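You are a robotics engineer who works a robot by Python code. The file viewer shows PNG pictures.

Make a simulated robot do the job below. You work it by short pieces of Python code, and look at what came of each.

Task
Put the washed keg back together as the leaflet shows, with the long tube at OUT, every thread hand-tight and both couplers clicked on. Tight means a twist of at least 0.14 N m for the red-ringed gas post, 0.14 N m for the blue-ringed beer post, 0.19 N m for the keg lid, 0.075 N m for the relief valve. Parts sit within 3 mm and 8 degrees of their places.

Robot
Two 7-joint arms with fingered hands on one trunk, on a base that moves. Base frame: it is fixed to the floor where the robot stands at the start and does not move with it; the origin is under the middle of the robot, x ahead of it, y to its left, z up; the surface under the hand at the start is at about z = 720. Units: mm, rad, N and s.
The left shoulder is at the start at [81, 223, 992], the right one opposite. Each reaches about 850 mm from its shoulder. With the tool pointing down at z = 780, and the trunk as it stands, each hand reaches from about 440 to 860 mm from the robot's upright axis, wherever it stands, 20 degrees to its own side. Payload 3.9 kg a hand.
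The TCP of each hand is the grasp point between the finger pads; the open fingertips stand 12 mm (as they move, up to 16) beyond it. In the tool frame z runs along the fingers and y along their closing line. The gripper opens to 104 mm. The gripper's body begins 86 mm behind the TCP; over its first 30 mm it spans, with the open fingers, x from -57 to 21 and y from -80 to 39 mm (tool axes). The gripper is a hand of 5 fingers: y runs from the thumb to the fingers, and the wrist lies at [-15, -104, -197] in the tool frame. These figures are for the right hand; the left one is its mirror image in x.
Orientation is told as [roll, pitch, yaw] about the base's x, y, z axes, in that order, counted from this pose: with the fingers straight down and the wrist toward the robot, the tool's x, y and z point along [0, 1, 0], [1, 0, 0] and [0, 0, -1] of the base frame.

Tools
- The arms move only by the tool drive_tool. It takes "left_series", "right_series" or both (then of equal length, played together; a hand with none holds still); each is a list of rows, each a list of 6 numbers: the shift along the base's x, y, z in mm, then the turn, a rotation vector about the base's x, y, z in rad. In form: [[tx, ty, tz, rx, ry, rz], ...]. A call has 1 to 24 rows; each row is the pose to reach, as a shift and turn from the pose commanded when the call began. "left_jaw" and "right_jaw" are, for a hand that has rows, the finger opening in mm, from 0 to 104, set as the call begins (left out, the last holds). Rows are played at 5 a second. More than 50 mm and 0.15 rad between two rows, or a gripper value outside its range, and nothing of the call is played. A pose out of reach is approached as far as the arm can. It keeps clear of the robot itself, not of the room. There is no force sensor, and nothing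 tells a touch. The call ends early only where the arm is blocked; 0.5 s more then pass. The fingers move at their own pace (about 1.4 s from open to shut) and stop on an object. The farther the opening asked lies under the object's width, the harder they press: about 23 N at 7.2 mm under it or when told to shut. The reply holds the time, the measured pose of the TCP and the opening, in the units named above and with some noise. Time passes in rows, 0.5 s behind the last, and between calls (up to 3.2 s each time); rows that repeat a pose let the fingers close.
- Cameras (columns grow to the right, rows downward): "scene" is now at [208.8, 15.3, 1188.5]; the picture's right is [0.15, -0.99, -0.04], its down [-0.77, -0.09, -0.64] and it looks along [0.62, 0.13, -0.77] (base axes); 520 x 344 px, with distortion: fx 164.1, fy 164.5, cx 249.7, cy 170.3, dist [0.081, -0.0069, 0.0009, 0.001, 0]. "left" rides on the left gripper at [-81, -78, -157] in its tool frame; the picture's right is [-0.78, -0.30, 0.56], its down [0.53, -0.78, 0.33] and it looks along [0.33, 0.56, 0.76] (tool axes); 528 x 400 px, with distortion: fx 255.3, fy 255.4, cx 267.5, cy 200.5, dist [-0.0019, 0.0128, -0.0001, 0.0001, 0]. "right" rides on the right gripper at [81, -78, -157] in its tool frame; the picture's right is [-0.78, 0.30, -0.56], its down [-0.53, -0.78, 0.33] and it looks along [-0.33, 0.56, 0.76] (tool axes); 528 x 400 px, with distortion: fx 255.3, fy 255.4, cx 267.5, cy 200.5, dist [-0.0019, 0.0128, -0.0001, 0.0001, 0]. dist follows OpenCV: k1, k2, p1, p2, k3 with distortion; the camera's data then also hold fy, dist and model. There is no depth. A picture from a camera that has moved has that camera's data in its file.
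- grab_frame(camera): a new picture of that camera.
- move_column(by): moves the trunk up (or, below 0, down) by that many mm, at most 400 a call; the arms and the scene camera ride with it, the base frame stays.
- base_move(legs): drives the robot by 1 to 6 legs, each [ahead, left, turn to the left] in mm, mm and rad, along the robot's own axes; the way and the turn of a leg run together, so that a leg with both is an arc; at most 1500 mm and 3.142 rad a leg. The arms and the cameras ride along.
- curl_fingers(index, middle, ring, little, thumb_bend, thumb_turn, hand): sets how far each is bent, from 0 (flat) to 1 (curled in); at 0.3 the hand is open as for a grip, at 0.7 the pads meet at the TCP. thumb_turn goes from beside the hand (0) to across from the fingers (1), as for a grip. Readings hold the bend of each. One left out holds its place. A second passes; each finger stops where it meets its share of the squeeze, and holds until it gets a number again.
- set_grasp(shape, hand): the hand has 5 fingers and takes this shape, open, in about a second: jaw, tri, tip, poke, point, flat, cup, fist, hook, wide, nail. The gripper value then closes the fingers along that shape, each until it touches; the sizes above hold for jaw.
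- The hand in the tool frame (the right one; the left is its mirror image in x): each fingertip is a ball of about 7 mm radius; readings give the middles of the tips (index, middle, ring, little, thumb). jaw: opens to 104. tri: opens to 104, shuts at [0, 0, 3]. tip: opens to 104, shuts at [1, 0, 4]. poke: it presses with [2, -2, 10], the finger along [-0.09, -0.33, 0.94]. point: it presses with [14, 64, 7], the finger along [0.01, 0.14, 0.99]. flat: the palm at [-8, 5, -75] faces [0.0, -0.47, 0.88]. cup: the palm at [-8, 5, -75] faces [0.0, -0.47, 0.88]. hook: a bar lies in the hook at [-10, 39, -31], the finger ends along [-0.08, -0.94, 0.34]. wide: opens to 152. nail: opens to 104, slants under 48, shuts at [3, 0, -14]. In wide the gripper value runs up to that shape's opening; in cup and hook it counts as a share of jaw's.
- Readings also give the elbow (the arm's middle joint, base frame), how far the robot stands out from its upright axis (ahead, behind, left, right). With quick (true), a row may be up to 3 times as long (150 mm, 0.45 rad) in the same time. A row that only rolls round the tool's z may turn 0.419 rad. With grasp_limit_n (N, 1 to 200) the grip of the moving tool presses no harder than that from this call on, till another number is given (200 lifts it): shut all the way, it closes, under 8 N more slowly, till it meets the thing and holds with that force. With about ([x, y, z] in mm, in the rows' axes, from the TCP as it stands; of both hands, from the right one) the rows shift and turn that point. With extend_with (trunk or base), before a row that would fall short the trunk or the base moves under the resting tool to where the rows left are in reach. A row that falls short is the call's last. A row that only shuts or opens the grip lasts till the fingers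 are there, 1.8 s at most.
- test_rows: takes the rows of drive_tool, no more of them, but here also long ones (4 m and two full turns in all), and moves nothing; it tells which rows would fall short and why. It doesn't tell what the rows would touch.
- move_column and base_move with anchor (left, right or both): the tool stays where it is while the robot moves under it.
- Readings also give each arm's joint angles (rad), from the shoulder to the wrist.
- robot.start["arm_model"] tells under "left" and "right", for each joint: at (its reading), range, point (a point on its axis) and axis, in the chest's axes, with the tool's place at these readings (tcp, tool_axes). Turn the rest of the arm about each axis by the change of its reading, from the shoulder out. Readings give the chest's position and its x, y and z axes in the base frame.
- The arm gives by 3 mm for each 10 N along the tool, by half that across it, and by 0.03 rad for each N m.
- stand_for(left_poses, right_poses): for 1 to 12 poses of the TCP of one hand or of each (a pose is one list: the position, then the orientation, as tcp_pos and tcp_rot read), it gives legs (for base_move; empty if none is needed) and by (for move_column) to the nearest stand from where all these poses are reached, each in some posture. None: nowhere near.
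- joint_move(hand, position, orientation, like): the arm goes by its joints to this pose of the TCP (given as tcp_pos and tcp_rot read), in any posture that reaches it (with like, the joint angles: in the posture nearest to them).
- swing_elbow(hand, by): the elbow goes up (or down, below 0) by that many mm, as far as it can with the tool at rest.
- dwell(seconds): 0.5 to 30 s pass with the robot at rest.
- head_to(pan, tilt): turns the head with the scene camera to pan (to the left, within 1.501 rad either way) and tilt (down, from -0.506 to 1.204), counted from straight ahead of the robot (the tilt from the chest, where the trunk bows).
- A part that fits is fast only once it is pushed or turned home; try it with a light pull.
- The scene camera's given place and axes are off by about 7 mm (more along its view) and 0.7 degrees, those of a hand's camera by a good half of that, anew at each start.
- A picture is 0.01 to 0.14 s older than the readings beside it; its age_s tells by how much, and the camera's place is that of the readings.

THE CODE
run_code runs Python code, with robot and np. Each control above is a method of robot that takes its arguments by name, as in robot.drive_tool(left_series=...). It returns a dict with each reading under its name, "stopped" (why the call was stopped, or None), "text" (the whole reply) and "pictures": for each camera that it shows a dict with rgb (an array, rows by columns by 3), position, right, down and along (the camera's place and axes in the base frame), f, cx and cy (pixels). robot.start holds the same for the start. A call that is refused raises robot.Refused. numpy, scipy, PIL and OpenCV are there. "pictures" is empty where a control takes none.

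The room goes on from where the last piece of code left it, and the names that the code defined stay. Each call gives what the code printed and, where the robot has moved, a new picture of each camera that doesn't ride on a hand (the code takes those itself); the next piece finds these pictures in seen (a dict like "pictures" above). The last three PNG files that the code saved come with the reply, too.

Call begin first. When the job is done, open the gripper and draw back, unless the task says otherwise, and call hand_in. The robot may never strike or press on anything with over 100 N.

Request:
begin()

```text
The code runs in /workdir/runs/start0.
time_s: 0.0
left_tcp_pos: [414.7, 222.7, 1063.6]
left_tcp_rot: [0.0, 0.001, 0.001]
left_finger_gap: 103.7
left_shape: jaw
left_bend: [0.3, 0.3, 0.3, 0.3, 0.3, 0.97]
left_fingertips: [[-5.7, 57.9, 3.7], [11.2, 58.9, 4.5], [27.9, 59.1, -0.6], [43.5, 56.7, -18.4], [0.0, -58.9, 1.2]]
left_joint angles: [2.169, 0.918, -0.925, 2.08, 1.607, -2.011, 1.114]
left_elbow: [278.3, 471.9, 1074.5]
right_tcp_pos: [397.2, -180.3, 1100.0]
right_tcp_rot: [0.0, 0.001, -0.002]
right_finger_gap: 103.7
right_shape: jaw
right_bend: [0.3, 0.3, 0.3, 0.3, 0.3, 0.97]
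right_fingertips: [[5.6, 58.7, 3.1], [-10.6, 59.2, 3.4], [-28.2, 59.3, 0.1], [-42.7, 56.6, -19.3], [-0.1, -59.4, 2.4]]
right_joint angles: [2.368, 0.796, -1.045, 2.011, 1.707, -2.011, 1.227]
right_elbow: [279.7, -444.8, 1129.0]
trunk travel left (down, up): [-125.0, 266.0]
robot x, y, heading: [0.6, -0.5, 0.005]
stands out: [491.0, 439.0, 551.0, 520.0]
chest position: [44.7, -0.5, 1001.4]
chest axes: [[0.9681, -0.0001, -0.2505], [0.0, 1.0, -0.0002], [0.2505, 0.0002, 0.9681]]
head pan, tilt: [0.161, 0.632]
at 0 s; pictures: scene
```

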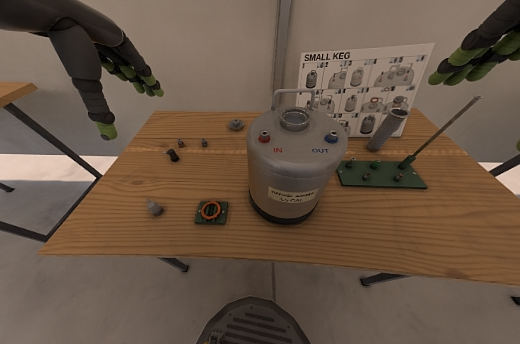

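```python
from PIL import Image
import cv2, json
print(robot.start.keys())
print(robot.start['arm_model'])
def save(p,name,s=2,crop=None):
    im=Image.fromarray(p['rgb'])
    if crop: im=im.crop(crop)
    im=im.resize((int(im.width*s),int(im.height*s)),Image.LANCZOS); im.save(name)
for c in ['scene','left','right']:
    r=robot.grab_frame(camera=c)
    p=r['pictures'][c]
    print({k:v for k,v in p.items() if k!='rgb'})
    save(p,c+'.png',3 if c=='scene' else 2)
print(r['text'])
```

```text
dict_keys(['stopped', 'text', 'time_s', 'left_tcp_pos', 'left_tcp_rot', 'left_finger_gap', 'left_shape', 'left_bend', 'left_fingertips', 'left_joint angles', 'left_elbow', 'right_tcp_pos', 'right_tcp_rot', 'right_finger_gap', 'right_shape', 'right_bend', 'right_fingertips', 'right_joint angles', 'right_elbow', 'trunk travel left (down, up)', 'robot x, y, heading', 'stands out', 'chest position', 'chest axes', 'head pan, tilt', 'pictures', 'arm_model'])
{'left': {'at': [2.16962, 0.91787, -0.92502, 2.08131, 1.6078, -2.01114, 1.113], 'range': [[-1.15192, 2.96706], [-0.40143, 2.56563], [-2.56563, 2.56563], [0.03491, 2.51327], [-2.86234, 2.86234], [-2.00713, 2.00713], [-3.00197, 3.00197]], 'point': [[38.1, 153.3, 0.3], [38.1, 222.8, 0.3], [87.3, 300.9, 34.1], [205.9, 473.3, 130.0], [208.2, 403.9, 200.3], [190.7, 237.0, 319.1], [233.8, 237.0, 284.9]], 'axis': [[0.0001, -1.0, -0.0002], [-0.5652, -0.0002, 0.825], [-0.5011, -0.7943, -0.3435], [0.8457, -0.3655, -0.3888], [0.085, 0.8116, -0.5781], [-0.5577, -0.442, -0.7026], [-0.7832, -0.0003, 0.6218]], 'slides': [False, False, False, False, False, False, False], 'tcp': [341.4, 222.1, 154.5], 'tool_axes': [[-0.0003, 1.0, 0.0001], [0.9679, 0.0002, 0.2513], [0.2513, 0.0001, -0.9679]]}, 'right': {'at': [2.36859, 0.79535, -1.04458, 2.0101, 1.70728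, -2.01097, 1.22714], 'range': [[-1.15192, 2.96706], [-0.40143, 2.56563], [-2.56563, 2.56563], [0.03491, 2.51327], [-2.86234, 2.86234], [-2.00713, 2.00713], [-3.00197, 3.00197]], 'point': [[38.1, -153.8, 0.3], [38.1, -223.3, 0.2], [86.0, -293.5, 49.6], [199.3, -445.1, 180.5], [194.8, -370.5, 245.1], [165.2, -195.4, 348.8], [208.3, -195.4, 314.6]], 'axis': [[0.0001, -1.0, -0.0002], [0.7171, 0.0002, -0.6969], [0.4879, -0.7142, 0.5018], [-0.8701, -0.3516, 0.3454], [-0.1439, 0.8515, 0.5043], [0.5855, -0.3376, 0.737], [0.7831, 0.0002, -0.622]], 'slides': [False, False, False, False, False, False, False], 'tcp': [315.9, -180.4, 184.1], 'tool_axes': [[0.0002, 1.0, 0.0006], [0.968, -0.0004, 0.2511], [0.2511, 0.0006, -0.968]]}}
{'position': array([ 208.8,   15.3, 1188.5]), 'right': array([ 0.1548, -0.9871, -0.0399]), 'down': array([-0.7666, -0.0946, -0.6351]), 'along': array([ 0.6232,  0.1289, -0.7714]), 'f': 164.1, 'cx': 249.7, 'cy': 170.3, 'fy': 164.5, 'dist': array([ 0.081 , -0.0069,  0.0009,  0.001 ,  0.    ]), 'model': 'radial', 'age_s': 0.103}
{'position': array([ 336.9,  141.6, 1221.9]), 'right': array([-0.2964, -0.7765, -0.5561]), 'down': array([-0.7771,  0.5345, -0.3323]), 'along': array([ 0.5553,  0.3336, -0.7618]), 'f': 255.3, 'cx': 267.5, 'cy': 200.5, 'fy': 255.4, 'dist': array([-0.0019,  0.0128, -0.0001,  0.0001,  0.    ]), 'model': 'radial', 'age_s': 0.096}
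{'position': array([ 319.8,  -98.5, 1255.9]), 'right': array([ 0.2956, -0.7754,  0.558 ]), 'down': array([-0.7774, -0.5347, -0.3312]), 'along': array([ 0.5552, -0.3359, -0.7609]), 'f': 255.3, 'cx': 267.5, 'cy': 200.5, 'fy': 255.4, 'dist': array([-0.0019,  0.0128, -0.0001,  0.0001,  0.    ]), 'model': 'radial', 'age_s': 0.105}
taken
at 0 s; pictures: scene.png, left.png, right.png
```

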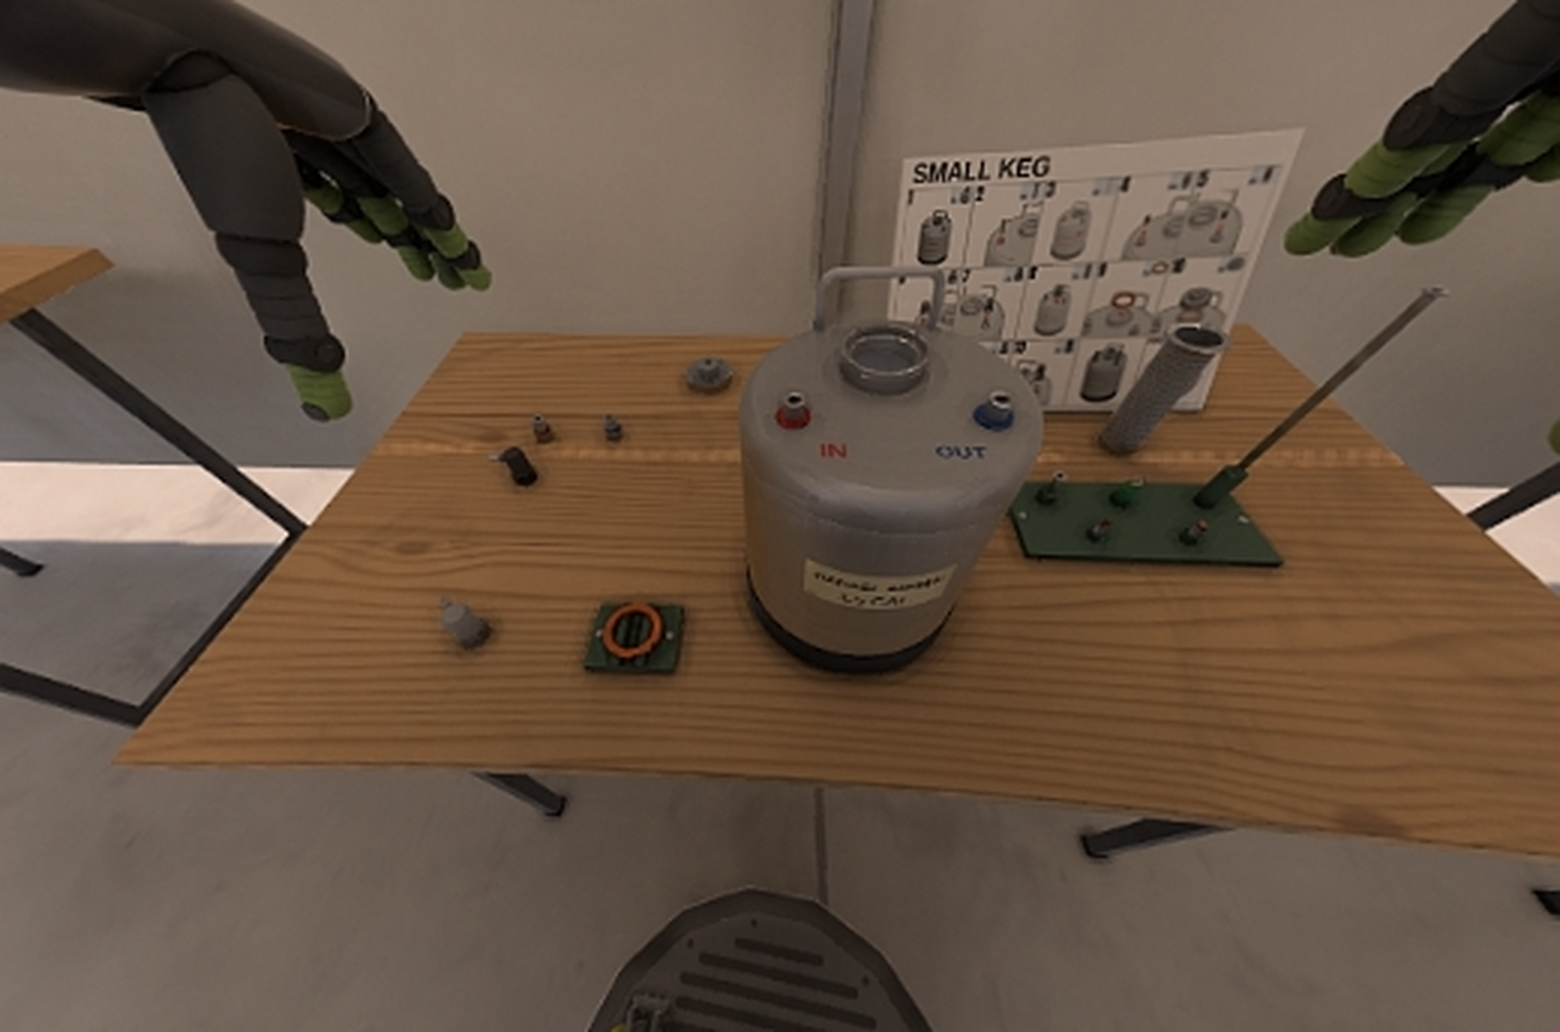

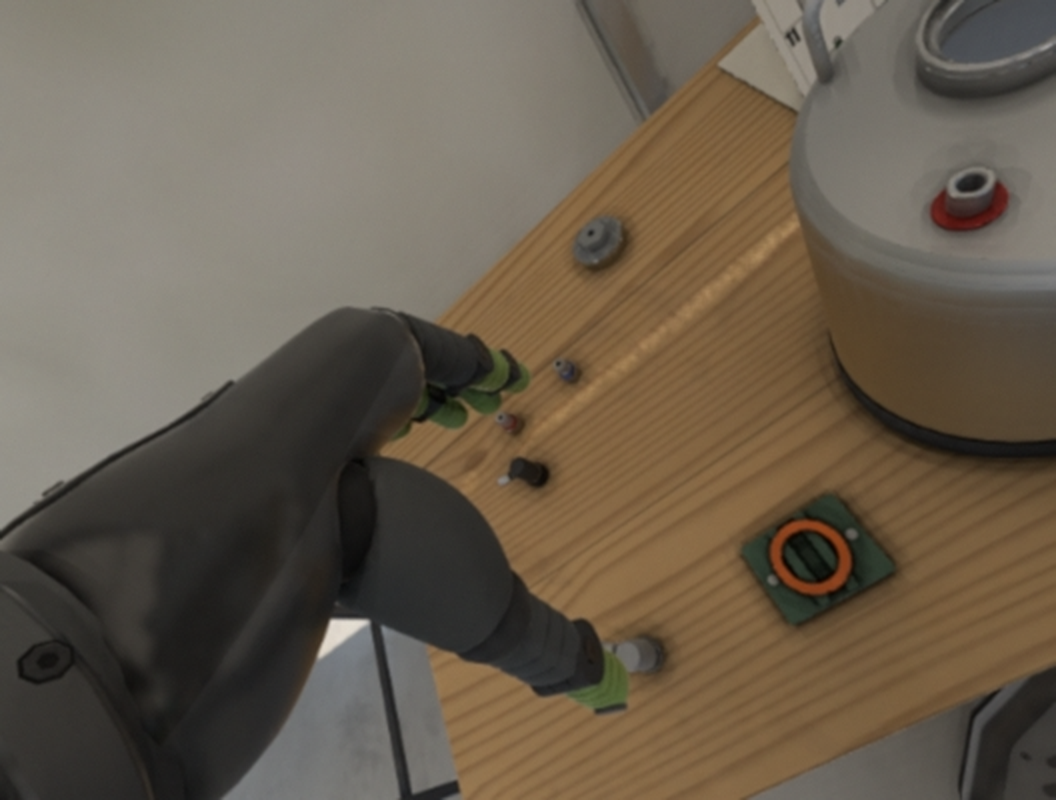

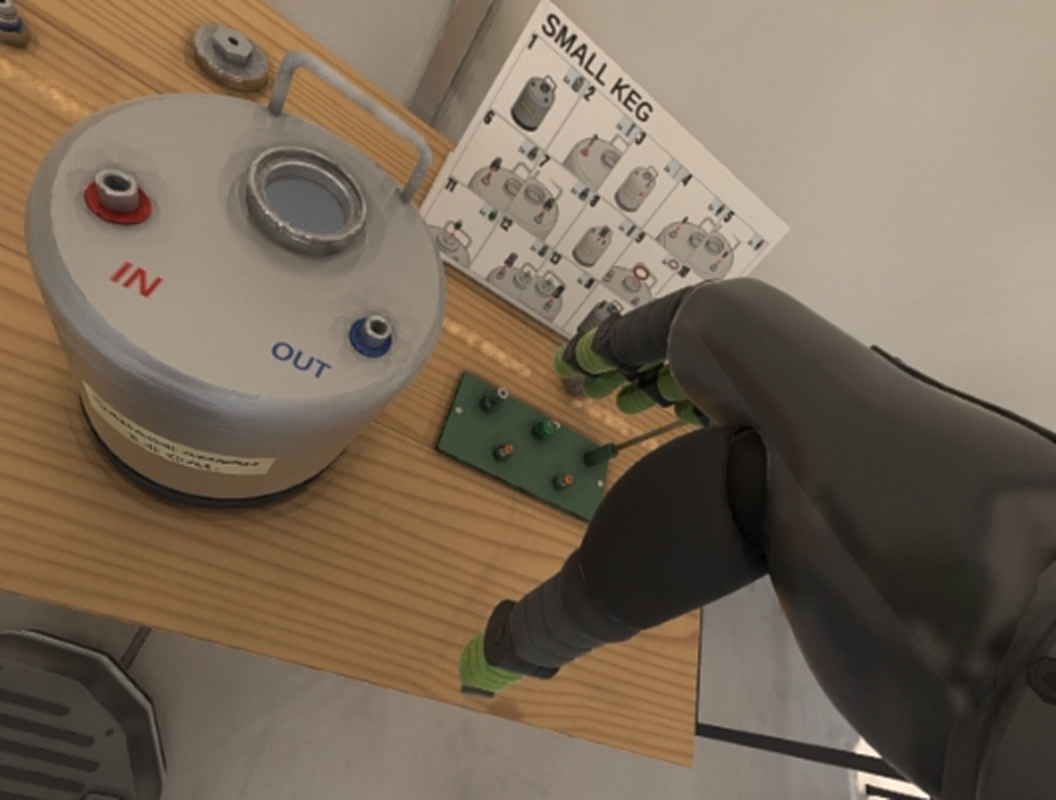

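```python
from scipy.spatial.transform import Rotation as Rot
np.set_printoptions(precision=3,suppress=True,linewidth=150)
R0=np.array([[0,1,0],[1,0,0],[0,0,-1.]]).T
def rpy2R(r): return Rot.from_euler('xyz',r).as_matrix()@R0
def R2rpy(R): return Rot.from_matrix(R@R0.T).as_euler('xyz')
def Kof(p): return np.array([[p['f'],0,p['cx']],[0,p.get('fy',p['f']),p['cy']],[0,0,1.]])
def Rof(p):
    M=np.array([p['right'],p['down'],p['along']]).T
    u,s,vt=np.linalg.svd(M); return u@vt
def ray(p,u,v):
    x=cv2.undistortPointsIter(np.array([[[u,v]]],float),Kof(p),np.array(p['dist'],float),None,None,(3,100,1e-9))[0,0]
    d=Rof(p)@np.array([x[0],x[1],1]); return np.array(p['position'],float),d/np.linalg.norm(d)
def onz(p,u,v,z):
    o,d=ray(p,u,v); return o+d*(z-o[2])/d[2]
def proj(p,X):
    X=np.atleast_2d(np.array(X,float)); Y=(X-p['position'])@Rof(p)
    uv,_=cv2.projectPoints(Y,np.zeros(3),np.zeros(3),Kof(p),np.array(p['dist'],float)); return uv[:,0,:].squeeze()
def tri(*obs):
    A=np.zeros((3,3));b=np.zeros(3);rs=[]
    for p,u,v in obs:
        o,d=ray(p,u,v);M=np.eye(3)-np.outer(d,d);A+=M;b+=M@o;rs.append((o,M))
    X=np.linalg.solve(A,b); return X,np.array([np.linalg.norm(M@(X-o)) for o,M in rs])
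def grab(c): return robot.grab_frame(camera=c)['pictures'][c]
P={}
P['s0']=grab('scene');P['l0']=grab('left');P['r0']=grab('right')
s,l,r_=P['s0'],P['l0'],P['r0']
print('IN',tri((s,794/3,399/3),(l,971/2,183/2),(r_,116/2,182/2)))
print('OUT',tri((s,999/3,398/3),(r_,377/2,326/2)))
print('mouth',tri((s,885/3,347/3),(r_,307/2,194/2)))
print('lid',tri((s,709/3,364/3),(l,591/2,232/2),(r_,232/2,43/2)))
print('ring',tri((s,632/3,630/3),(l,810/2,556/2)))
print('leaf TL',tri((s,903/3,158/3),(r_,543/2,0/2)))
print('leaf TR',tri((s,1304/3,128/3),(r_,790/2,229/2)))
print('long top/holder',tri((s,1235/3,475/3),(r_,610/2,450/2)))
print('short',tri((s,1059/3,477/3),(r_,502/2,393/2)))
for n,(u,v) in dict(bluepost=(612,435),redpost=(543,437),black=(523,478),grey=(472,637),mesh=(1118,440),leafBR=(1203,410),tabFL=(115,763),tabFR=(1555,855),tabBL=(465,333),tabBR=(1248,325),kegfront=(850,672)).items():
    print(n,onz(s,u/3,v/3,720))
```

```text
IN (array([472.256,  29.927, 990.16 ]), array([7.354, 4.844, 6.109]))
OUT (array([ 512.609, -103.689,  961.585]), array([0.802, 0.802]))
mouth (array([560.291, -25.409, 969.25 ]), array([1.214, 1.214]))
lid (array([864.012, 194.725, 740.733]), array([7.165, 4.752, 5.804]))
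ring (array([399.739, 173.795, 758.508]), array([1.556, 1.556]))
leaf TL (array([1054.572,  -55.426,  944.134]), array([1.74, 1.74]))
leaf TR (array([1239.374, -616.147,  901.942]), array([0.124, 0.124]))
long top/holder (array([ 739.049, -493.668,  691.094]), array([4.141, 4.141]))
short (array([ 710.617, -293.036,  694.695]), array([2.974, 2.974]))
bluepost [701.43  309.399 720.   ]
redpost [685.463 405.479 720.   ]
black [606.227 398.331 720.   ]
grey [388.499 349.096 720.   ]
mesh [ 761.6   -357.695  720.   ]
leafBR [ 829.937 -471.415  720.   ]
tabFL [250.581 583.812 720.   ]
tabFR [ 356.475 -497.217  720.   ]
tabBL [924.025 650.257 720.   ]
tabBR [1038.569 -597.699  720.   ]
kegfront [402.764 -32.898 720.   ]
at 0 s; pictures: none, as the robot has not moved
```

```python
S={}; CMD={}
def upd(r):
    for k,v in r.items():
        if k not in('pictures','text'): S[k]=v
    return r
def pos(h): return np.array(S[h+'_tcp_pos'],float)
def rot(h): return rpy2R(S[h+'_tcp_rot'])
def sync(h): CMD[h]=[pos(h),rot(h)]
upd(robot.start); sync('left'); sync('right')
def rv(R): return Rot.from_matrix(R).as_rotvec()
def RV(v): return Rot.from_rotvec(np.array(v,float)).as_matrix()
def Rz(a): return RV([0,0,a])
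def Ry(a): return RV([0,a,0])
def Rx(a): return RV([a,0,0])
def status(h):
    e=pos(h)-CMD[h][0]; er=rv(rot(h)@CMD[h][1].T)
    print(h,'t',S['time_s'],'pos',pos(h),'rpy',np.array(S[h+'_tcp_rot']),'gap',S[h+'_finger_gap'],'err',e.round(1),er.round(3),'stopped',S.get('stopped'))
def play(h,poses,jaw=None,v=True,**kw):
    # poses: list of (p,R) absolute
    r=None
    for i in range(0,len(poses),24):
        p0,Rc=CMD[h]; ch=poses[i:i+24]
        rows=[[float(x) for x in list(np.array(p)-p0)+list(rv(R@Rc.T))] for p,R in ch]
        a={h+'_series':rows}
        if jaw is not None and i==0: a[h+'_jaw']=float(jaw)
        a.update(kw)
        r=upd(robot.drive_tool(**a)); S['text']=r['text']
        CMD[h]=[np.array(ch[-1][0],float),ch[-1][1]]
        if r['stopped']:
            print('STOPPED',r['text']); status(h); sync(h); return r
    if v: status(h)
    return r
def interp(p0,Ra,p1,Rb,step=30,astep=0.12):
    d=np.array(p1,float)-p0; w=rv(Rb@Ra.T)
    n=int(max(1,np.ceil(np.linalg.norm(d)/step),np.ceil(np.linalg.norm(w)/astep)))
    return [(p0+d*k/n,RV(w*k/n)@Ra) for k in range(1,n+1)]
def goto(h,p=None,R=None,step=30,astep=0.12,jaw=None,hold=0,v=True,**kw):
    p0,Ra=CMD[h]
    ps=interp(p0,Ra,p0 if p is None else p,Ra if R is None else R,step,astep)
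    ps+= [ps[-1]]*hold
    return play(h,ps,jaw,v,**kw)
def rel(h,d,w=(0,0,0),**kw): return goto(h,CMD[h][0]+np.array(d,float),RV(w)@CMD[h][1],**kw)
def test(h,poses):
    p0,Rc=CMD[h]
    rows=[[float(x) for x in list(np.array(p)-p0)+list(rv(R@Rc.T))] for p,R in poses]
    r=robot.test_rows(**{h+'_series':rows}); print(r['text']); return r
def grab(c):
    r=upd(robot.grab_frame(camera=c)); p=r['pictures'][c]
    p['cam']=c
    if c!='scene' and c+'_tcp_pos' in S: p['tcp']=pos(c); p['R']=rot(c)
    return p
print(robot.grab_frame(camera='right').keys())
test('right',[(np.array([620,-250,1100.]),Ry(-0.55)@R0)])
```

```text
dict_keys(['stopped', 'text', 'taken', 'pictures'])
every row is in reach
right fingertips at the last pose, as now bent (base frame): [[670.0, -244.0, 1128.0], [672.0, -261.0, 1128.0], [670.0, -278.0, 1131.0], [658.0, -293.0, 1147.0], [570.0, -250.0, 1068.0]]
at 0 s; pictures: scene
```

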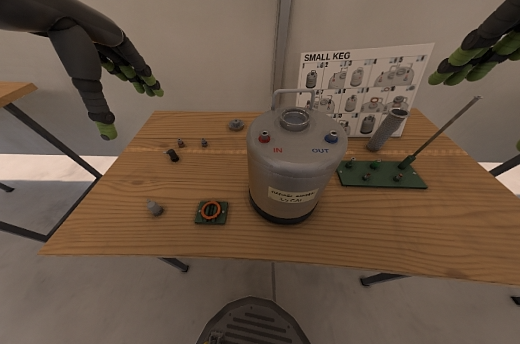

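```python
goto('right',[640,-250,1100.],Ry(-0.55)@R0)
P['r1']=grab('right'); save(P['r1'],'a.png',2)
print(P['r1']['position'],P['r1']['along'])
```

```text
right t 3.1 pos [ 640.6 -251.5 1100.9] rpy [-0.003 -0.552  0.   ] gap 103.4 err [ 0.6 -1.5  0.9] [-0.003 -0.002 -0.002] stopped None
[ 492.7 -168.9 1192.9] [ 0.872 -0.336 -0.357]
at 3 s; pictures: scene, a.png
```

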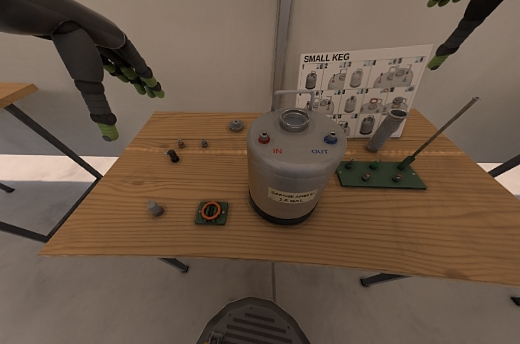

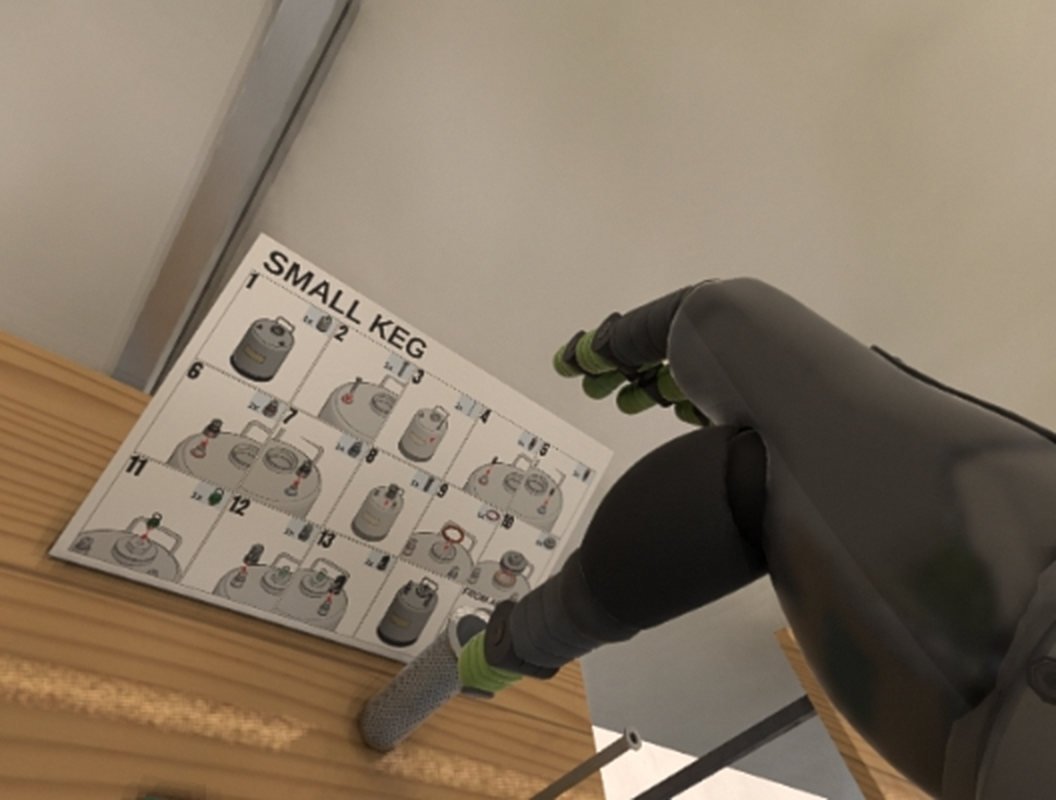

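```python
s,r0,r1=P['s0'],P['r0'],P['r1']
print('TL',tri((s,903/3,158/3),(r0,543/2,0/2),(r1,261/2,233/2)))
print('TR',tri((s,1304/3,128/3),(r0,790/2,229/2),(r1,613/2,452/2)))
print('BL',onz(r1,50/2,553/2,722))
print('longtop',tri((s,1436/3,291/3),(r1,633/2,740/2)))
print('meshtop',tri((s,1198/3,338/3),(r1,474/2,628/2)))
print('meshbot',tri((s,1118/3,440/3),(r1,378/2,732/2)))
```

```text
TL (array([997.204, -52.067, 965.944]), array([6.279, 6.644, 5.862]))
TR (array([1181.426, -587.176,  919.319]), array([6.016, 5.09 , 9.035]))
BL [805.711 -72.924 722.   ]
longtop (array([ 677.21 , -440.399,  955.696]), array([11.318, 11.318]))
meshtop (array([ 823.146, -405.953,  824.666]), array([3.432, 3.432]))
meshbot (array([ 774.699, -377.727,  705.929]), array([9.353, 9.353]))
at 3 s; pictures: none, as the robot has not moved
```

```python
upd(robot.set_grasp(shape='fist',hand='right'))
tp=[(np.array([790,-320,1010.]),Ry(-0.6)@R0)]
test('right',tp)
goto('right',*tp[0])
P['r2']=grab('right'); save(P['r2'],'a.png',3)
print(P['r2']['position'],P['r2']['along'])
```

```text
every row is in reach
right fingertips at the last pose, as now bent (base frame): [[754.0, -314.0, 1052.0], [754.0, -330.0, 1049.0], [748.0, -345.0, 1054.0], [747.0, -357.0, 1054.0], [795.0, -299.0, 1037.0]]
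right t 6.7 pos [ 790.1 -321.9 1012.6] rpy [-0.003 -0.603  0.005] gap 95.9 err [ 0.1 -1.9  2.6] [-0.002 -0.003  0.003] stopped None
[ 637.9 -239.4 1097.5] [ 0.89  -0.332 -0.311]
at 7 s; pictures: scene, a.png
```

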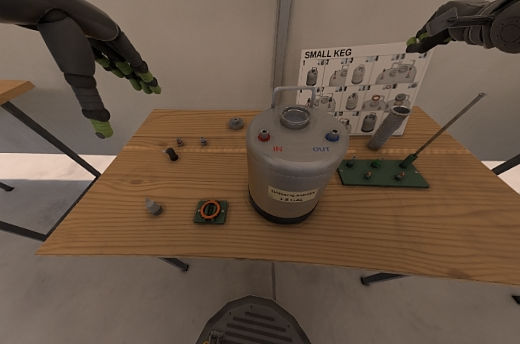

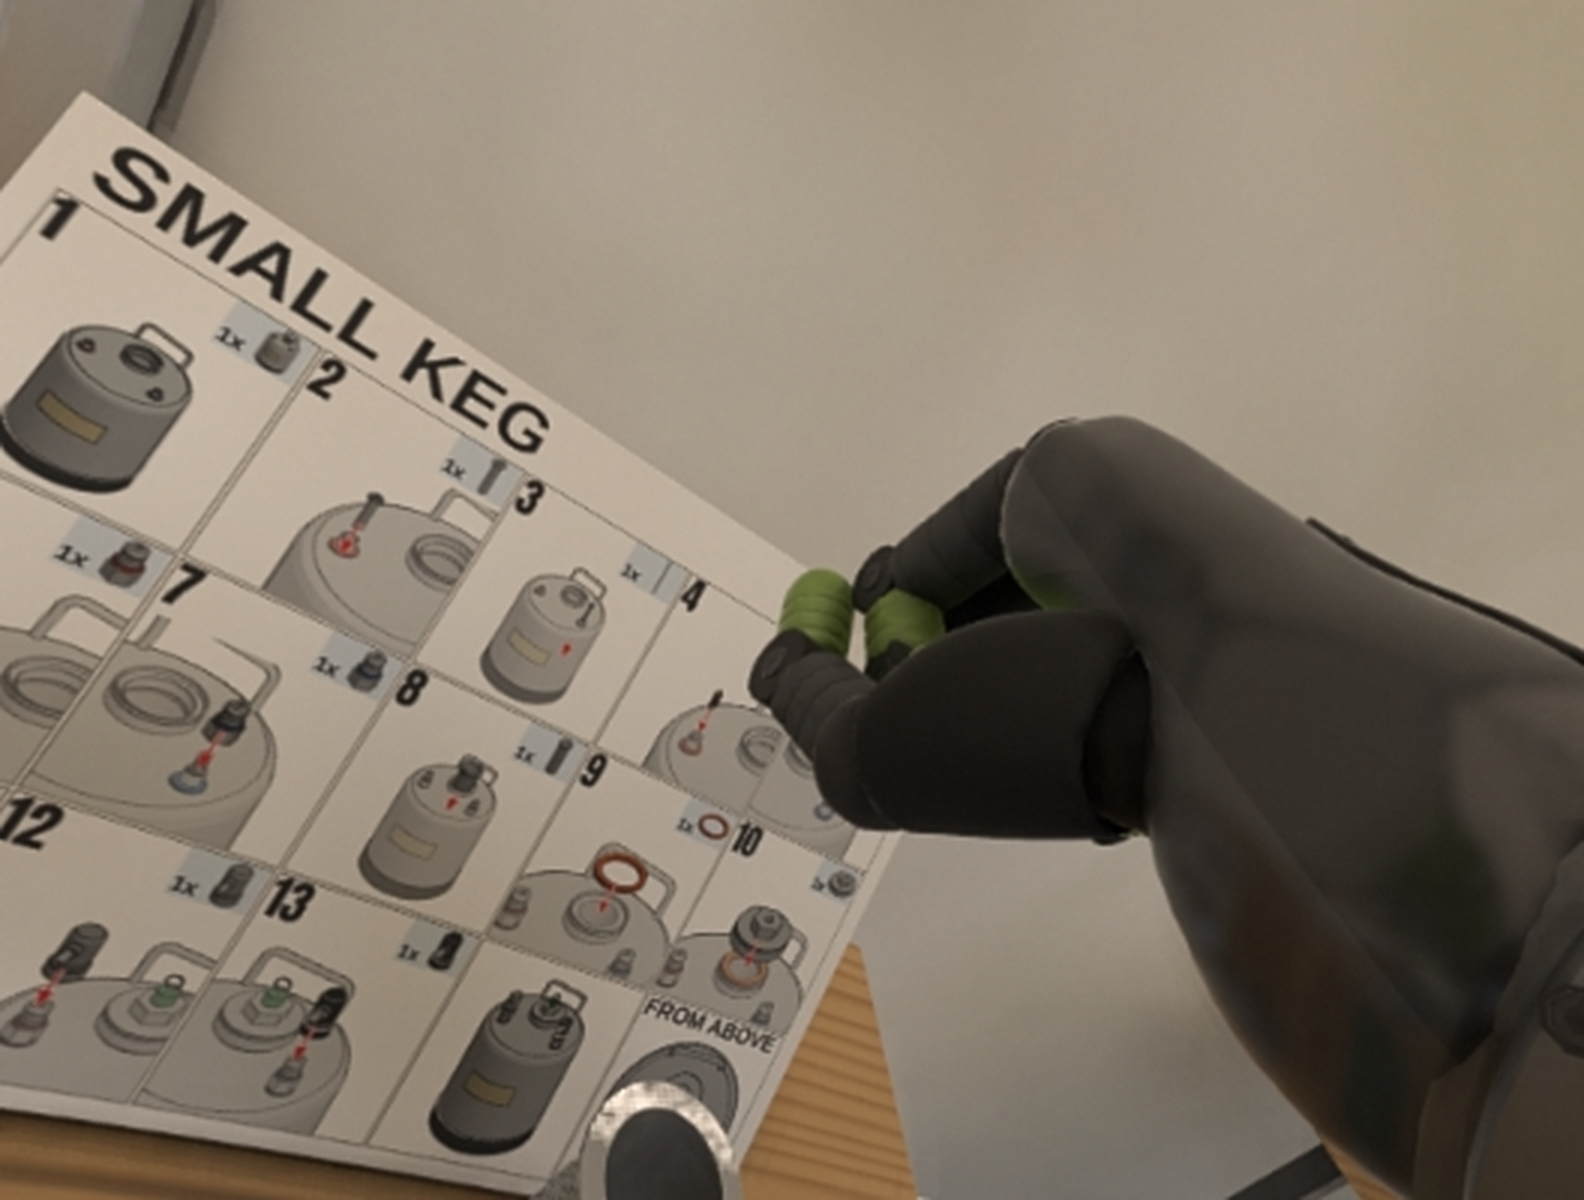

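```python
tp=[(np.array([800,-440,1050.]),Rz(-0.35)@Ry(-0.4)@R0)]
test('right',tp)
goto('right',*tp[0])
P['r3']=grab('right'); save(P['r3'],'a.png',3)
print(P['r3']['position'],P['r3']['along'],S['chest position'],S['chest axes'])
```

```text
every row is in reach
right fingertips at the last pose, as now bent (base frame): [[776.0, -425.0, 1102.0], [769.0, -439.0, 1100.0], [759.0, -452.0, 1105.0], [754.0, -463.0, 1108.0], [815.0, -425.0, 1075.0]]
right t 8.2 pos [ 799.1 -441.  1053.6] rpy [ 0.001 -0.401 -0.346] gap 95.9 err [-0.9 -1.   3.6] [ 0.001 -0.001  0.004] stopped None
[ 701.  -318.8 1167.5] [ 0.648 -0.588 -0.483] [45.3, -0.9, 1001.9] [[0.9682, 0.0, -0.2502], [0.0, 1.0, 0.0002], [0.2502, -0.0002, 0.9682]]
at 8 s; pictures: scene, a.png
```

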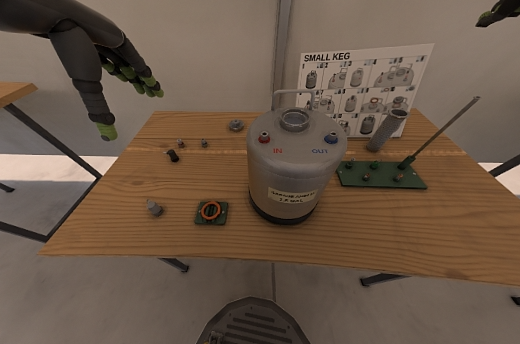

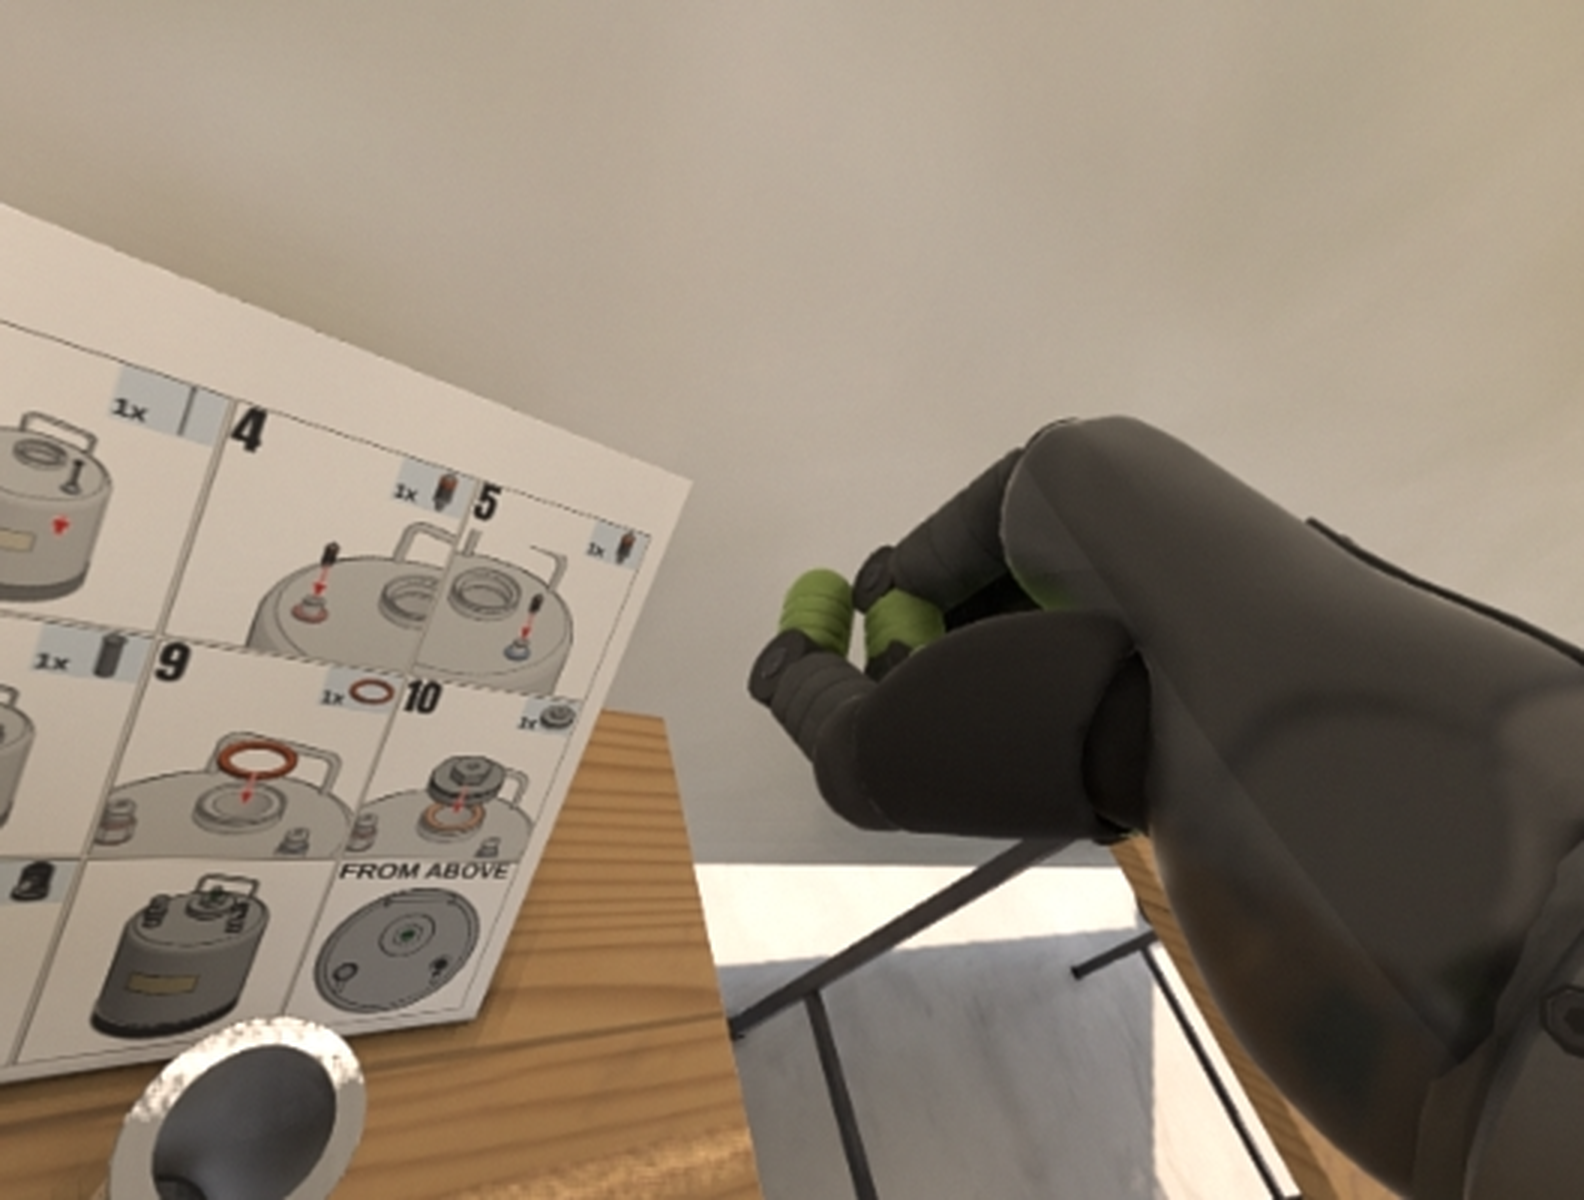

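```python
import datetime
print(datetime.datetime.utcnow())
goto('right',[700,-330,1080.],Ry(-0.1)@R0)
P['r4']=grab('right'); save(P['r4'],'a.png',2)
goto('right',[580,-330,1050.],Ry(0.0)@R0)
P['r5']=grab('right'); save(P['r5'],'b.png',2)
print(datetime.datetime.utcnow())
```

```text
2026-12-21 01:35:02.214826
right t 9.9 pos [ 702.3 -329.9 1081.3] rpy [-0.004 -0.102  0.003] gap 95.9 err [2.3 0.1 1.3] [-0.004 -0.002  0.003] stopped None
right t 12.0 pos [ 579.5 -327.6 1053.4] rpy [-0.003 -0.003 -0.001] gap 95.9 err [-0.5  2.4  3.4] [-0.003 -0.003 -0.001] stopped None
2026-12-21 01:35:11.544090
at 12 s; pictures: scene, a.png, b.png
```

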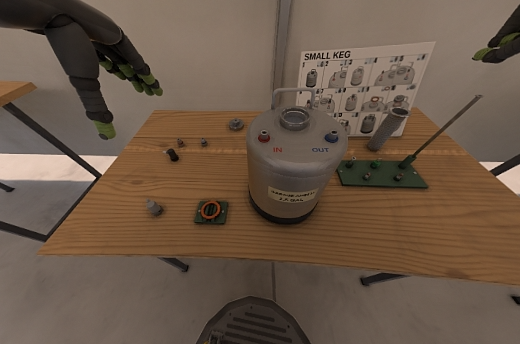

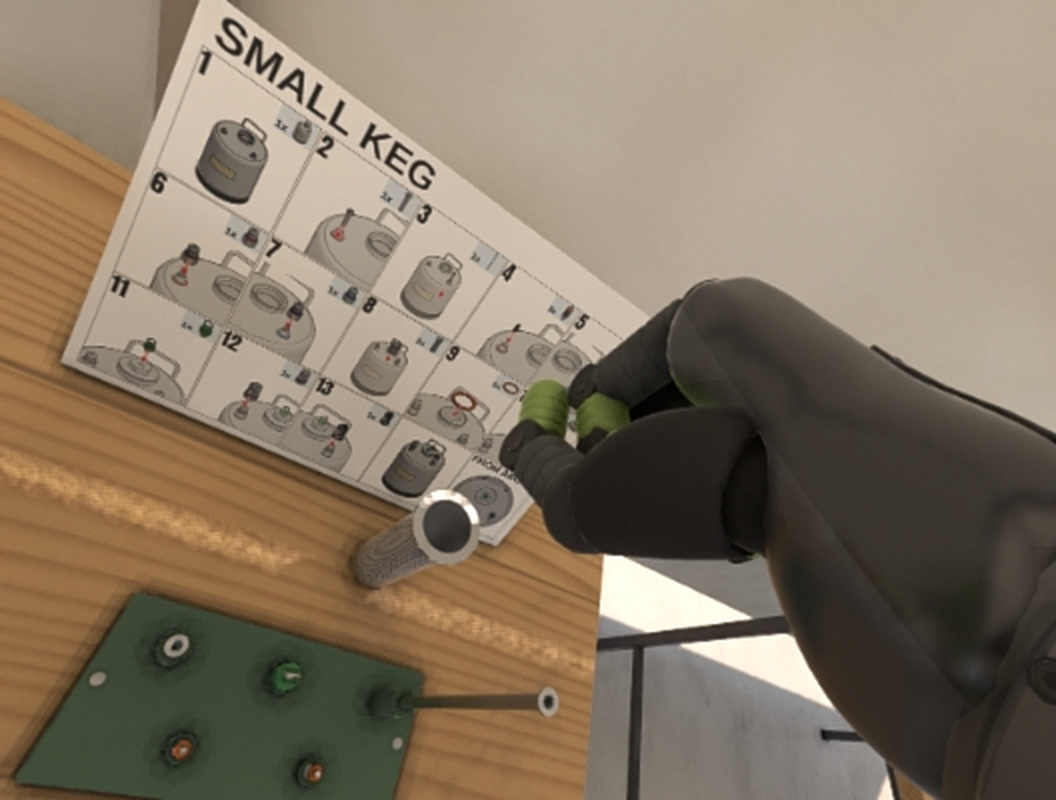

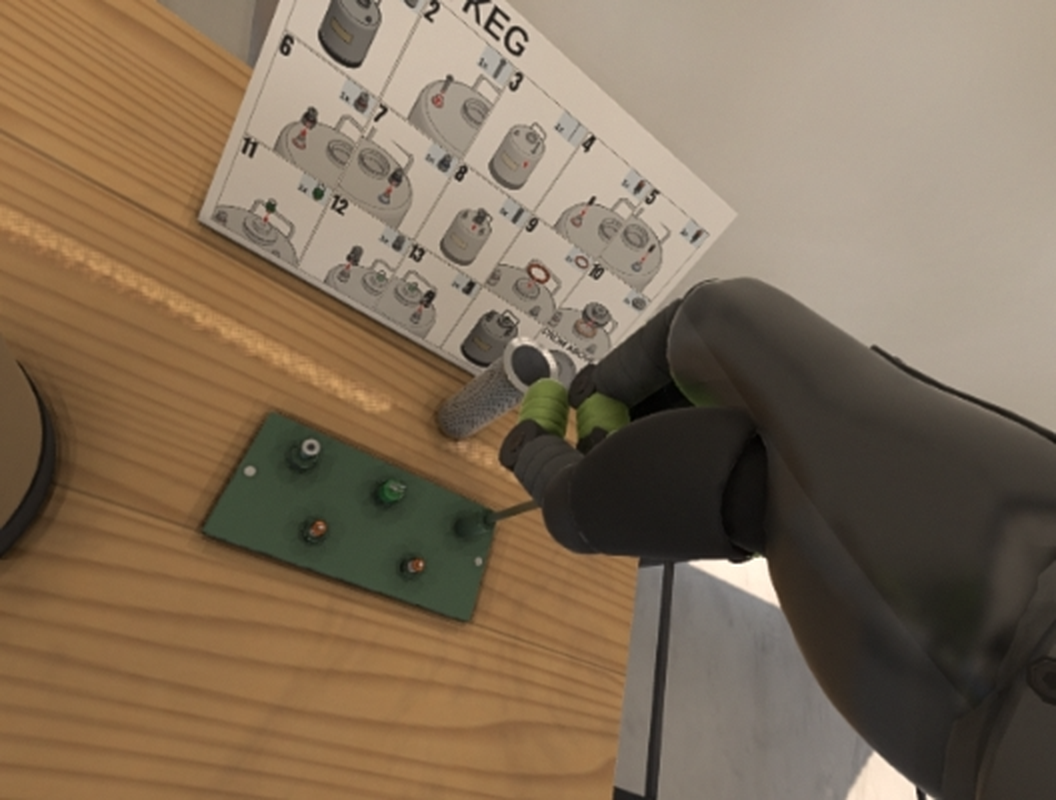

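```python
for i in range(6):
    upd(robot.dwell(seconds=0.5)); p=grab('right')
    print(pos('right'),S['right_tcp_rot'],S['right_finger_gap'],'|',p['position'],p['along'],p['right'], rot('right').T@(p['position']-pos('right')))
print(CMD['right'][0])
print(S['robot x, y, heading'],S['chest position'])
```

```text
[ 579.5 -327.5 1053.5] [-0.003, -0.003, -0.001] 95.9 | [ 501.3 -246.  1210.2] [ 0.558 -0.337 -0.758] [ 0.295 -0.774  0.561] [  80.951  -77.811 -157.178]
[ 579.5 -327.5 1053.4] [-0.003, -0.003, -0.001] 95.9 | [ 501.3 -246.  1210.1] [ 0.558 -0.337 -0.758] [ 0.295 -0.774  0.561] [  80.951  -77.811 -157.178]
[ 579.5 -327.6 1053.4] [-0.003, -0.003, -0.001] 95.9 | [ 501.4 -246.1 1210.1] [ 0.558 -0.337 -0.758] [ 0.295 -0.774  0.561] [  80.951  -77.711 -157.177]
[ 579.5 -327.6 1053.4] [-0.003, -0.003, -0.001] 95.9 | [ 501.4 -246.1 1210.1] [ 0.558 -0.337 -0.758] [ 0.295 -0.774  0.561] [  80.951  -77.711 -157.177]
[ 579.5 -327.6 1053.4] [-0.003, -0.003, -0.001] 95.9 | [ 501.3 -246.1 1210.1] [ 0.558 -0.337 -0.758] [ 0.295 -0.774  0.561] [  80.951  -77.811 -157.178]
[ 579.5 -327.6 1053.4] [-0.003, -0.003, -0.001] 95.9 | [ 501.3 -246.1 1210.1] [ 0.558 -0.337 -0.758] [ 0.295 -0.774  0.561] [  80.951  -77.811 -157.178]
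[ 580. -330. 1050.]
[0.6, -0.5, 0.005] [44.9, -1.0, 1000.9]
at 15 s; pictures: scene
```

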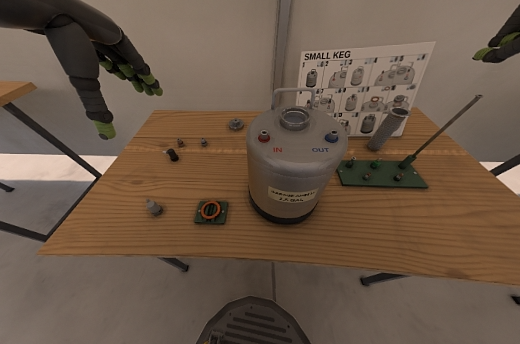

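```python
r=upd(robot.move_column(by=150)); print(r['text']); sync('left'); sync('right')
views=[([560,-300,1080],0.5,0,0),([520,-200,1100],0.9,0,0),([600,-250,1100],0.3,0.3,0),([560,-350,1050],-0.4,0.1,0),([500,-250,1080],-0.2,0.2,0.3),([620,-250,1100],0.6,-0.2,-0.3),([600,-120,1120],0.4,0.2,0),([500,-100,1100],0,0,0),([450,-300,1000],0.4,-0.2,0)]
test('right',[(np.array(p,float),Rz(y)@Ry(pi)@Rx(ro)@R0) for p,y,pi,ro in views])
```

```text
time_s: 17.6
left_tcp_pos: [416.3, 222.5, 1211.7]
left_tcp_rot: [0.002, 0.001, 0.001]
left_finger_gap: 103.7
left_shape: jaw
left_bend: [0.3, 0.3, 0.3, 0.3, 0.3, 0.97]
left_fingertips: [[-5.7, 57.9, 3.7], [11.2, 58.9, 4.5], [27.9, 59.1, -0.6], [43.5, 56.7, -18.4], [0.0, -58.9, 1.2]]
left_joint angles: [1.805, 0.834, -0.857, 1.967, 1.405, -2.011, 0.984]
left_elbow: [249.1, 457.3, 1210.1]
right_tcp_pos: [580.6, -329.8, 1198.6]
right_tcp_rot: [0.0, 0.003, 0.001]
right_finger_gap: 95.9
right_shape: fist
right_bend: [1.0, 1.0, 1.0, 1.0, 0.86, 0.85]
right_fingertips: [[6.2, -5.2, -57.3], [-9.7, -7.0, -57.1], [-24.6, -10.7, -63.1], [-36.8, -10.7, -67.0], [19.2, 18.2, -19.4]]
right_joint angles: [1.688, 0.733, -0.799, 1.304, 1.063, -1.775, 0.351]
right_elbow: [278.4, -430.6, 1182.4]
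trunk travel left (down, up): [-275.0, 116.0]
robot x, y, heading: [0.6, -0.5, 0.005]
stands out: [624.0, 382.0, 534.0, 509.0]
chest position: [-12.7, -0.1, 1156.2]
chest axes: [[0.9985, 0.0, -0.0549], [0.0, 1.0, 0.0001], [0.0549, -0.0001, 0.9985]]
head pan, tilt: [0.161, 0.632]
every row is in reach
right fingertips at the last pose, as now bent (base frame): [[431.0, -301.0, 1058.0], [436.0, -316.0, 1056.0], [438.0, -332.0, 1062.0], [442.0, -343.0, 1065.0], [454.0, -277.0, 1024.0]]
at 18 s; pictures: scene
```

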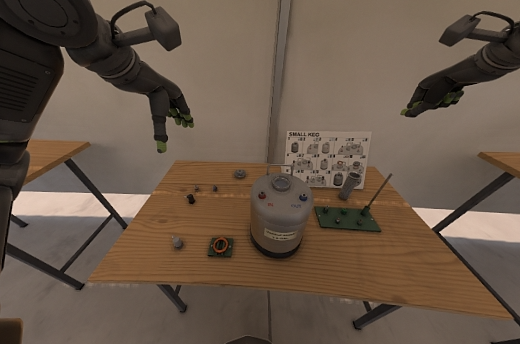

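```python
print('longtop',tri((P['r4'],547/2,701/2),(P['r1'],633/2,740/2)))
views=[([560,-300,1080],0.5,0,0),([520,-200,1100],0.9,0,0),([600,-250,1100],0.3,0.3,0),([560,-330,1070],-0.4,0.1,0),([500,-250,1080],-0.2,0.2,0.3),([620,-250,1100],0.6,-0.2,-0.3),([600,-120,1120],0.4,0.2,0),([500,-100,1100],0,0,0),([450,-300,1020],0.4,-0.2,0)]
def montage(ps,name,cols=3,s=1):
    ims=[p['rgb'] if isinstance(p,dict) else p for p in ps]
    h=max(i.shape[0] for i in ims);w=max(i.shape[1] for i in ims)
    rows=(len(ims)+cols-1)//cols
    M=np.zeros((rows*h,cols*w,3),np.uint8)
    for k,i in enumerate(ims): M[k//cols*h:k//cols*h+i.shape[0],k%cols*w:k%cols*w+i.shape[1]]=i
    im=Image.fromarray(M); im.resize((int(im.width*s),int(im.height*s)),Image.LANCZOS).save(name)
def look(c,wait=0.5):
    if wait: upd(robot.dwell(seconds=wait))
    p=grab(c); p['joints']=S.get(c+'_joint angles'); return p
CR=[]
for p,y,pi,ro in views:
    goto('right',np.array(p,float),Rz(y)@Ry(pi)@Rx(ro)@R0)
    CR.append(look('right'))
montage(CR,'a.png')
```

```text
longtop (array([ 664.443, -432.166,  973.612]), array([2.156, 2.156]))
right t 19.0 pos [ 558.  -300.3 1082.1] rpy [-0.003 -0.001  0.501] gap 95.9 err [-2.  -0.3  2.1] [-0.002 -0.002  0.001] stopped None
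right t 20.8 pos [ 519.  -200.5 1101.8] rpy [ 0.002 -0.006  0.901] gap 95.9 err [-1.  -0.5  1.8] [ 0.006 -0.002  0.001] stopped None
right t 22.9 pos [ 598.9 -250.3 1102.4] rpy [-0.001  0.302  0.306] gap 95.9 err [-1.1 -0.3  2.4] [-0.002  0.002  0.006] stopped None
right t 25.3 pos [ 559.8 -329.5 1073.7] rpy [ 0.005  0.101 -0.403] gap 95.9 err [-0.2  0.5  3.7] [ 0.005 -0.001 -0.004] stopped None
right t 27.3 pos [ 502.6 -251.2 1083. ] rpy [ 0.303  0.198 -0.204] gap 95.9 err [ 2.6 -1.2  3. ] [ 0.002 -0.003 -0.005] stopped None
right t 30.0 pos [ 618.4 -251.2 1101.3] rpy [-0.297 -0.2    0.6  ] gap 95.9 err [-1.6 -1.2  1.3] [0.002 0.002 0.001] stopped None
right t 32.6 pos [ 600.6 -116.1 1122.2] rpy [-0.002  0.199  0.398] gap 95.9 err [0.6 3.9 2.2] [-0.001 -0.002 -0.002] stopped None
right t 35.1 pos [ 499.5  -99.4 1103.4] rpy [ 0.001 -0.005  0.001] gap 95.9 err [-0.5  0.6  3.4] [ 0.001 -0.005  0.001] stopped None
right t 38.2 pos [ 448.9 -301.4 1021.7] rpy [ 0.002 -0.203  0.401] gap 95.9 err [-1.1 -1.4  1.7] [ 0.003 -0.002  0.001] stopped None
at 39 s; pictures: scene, a.png
```

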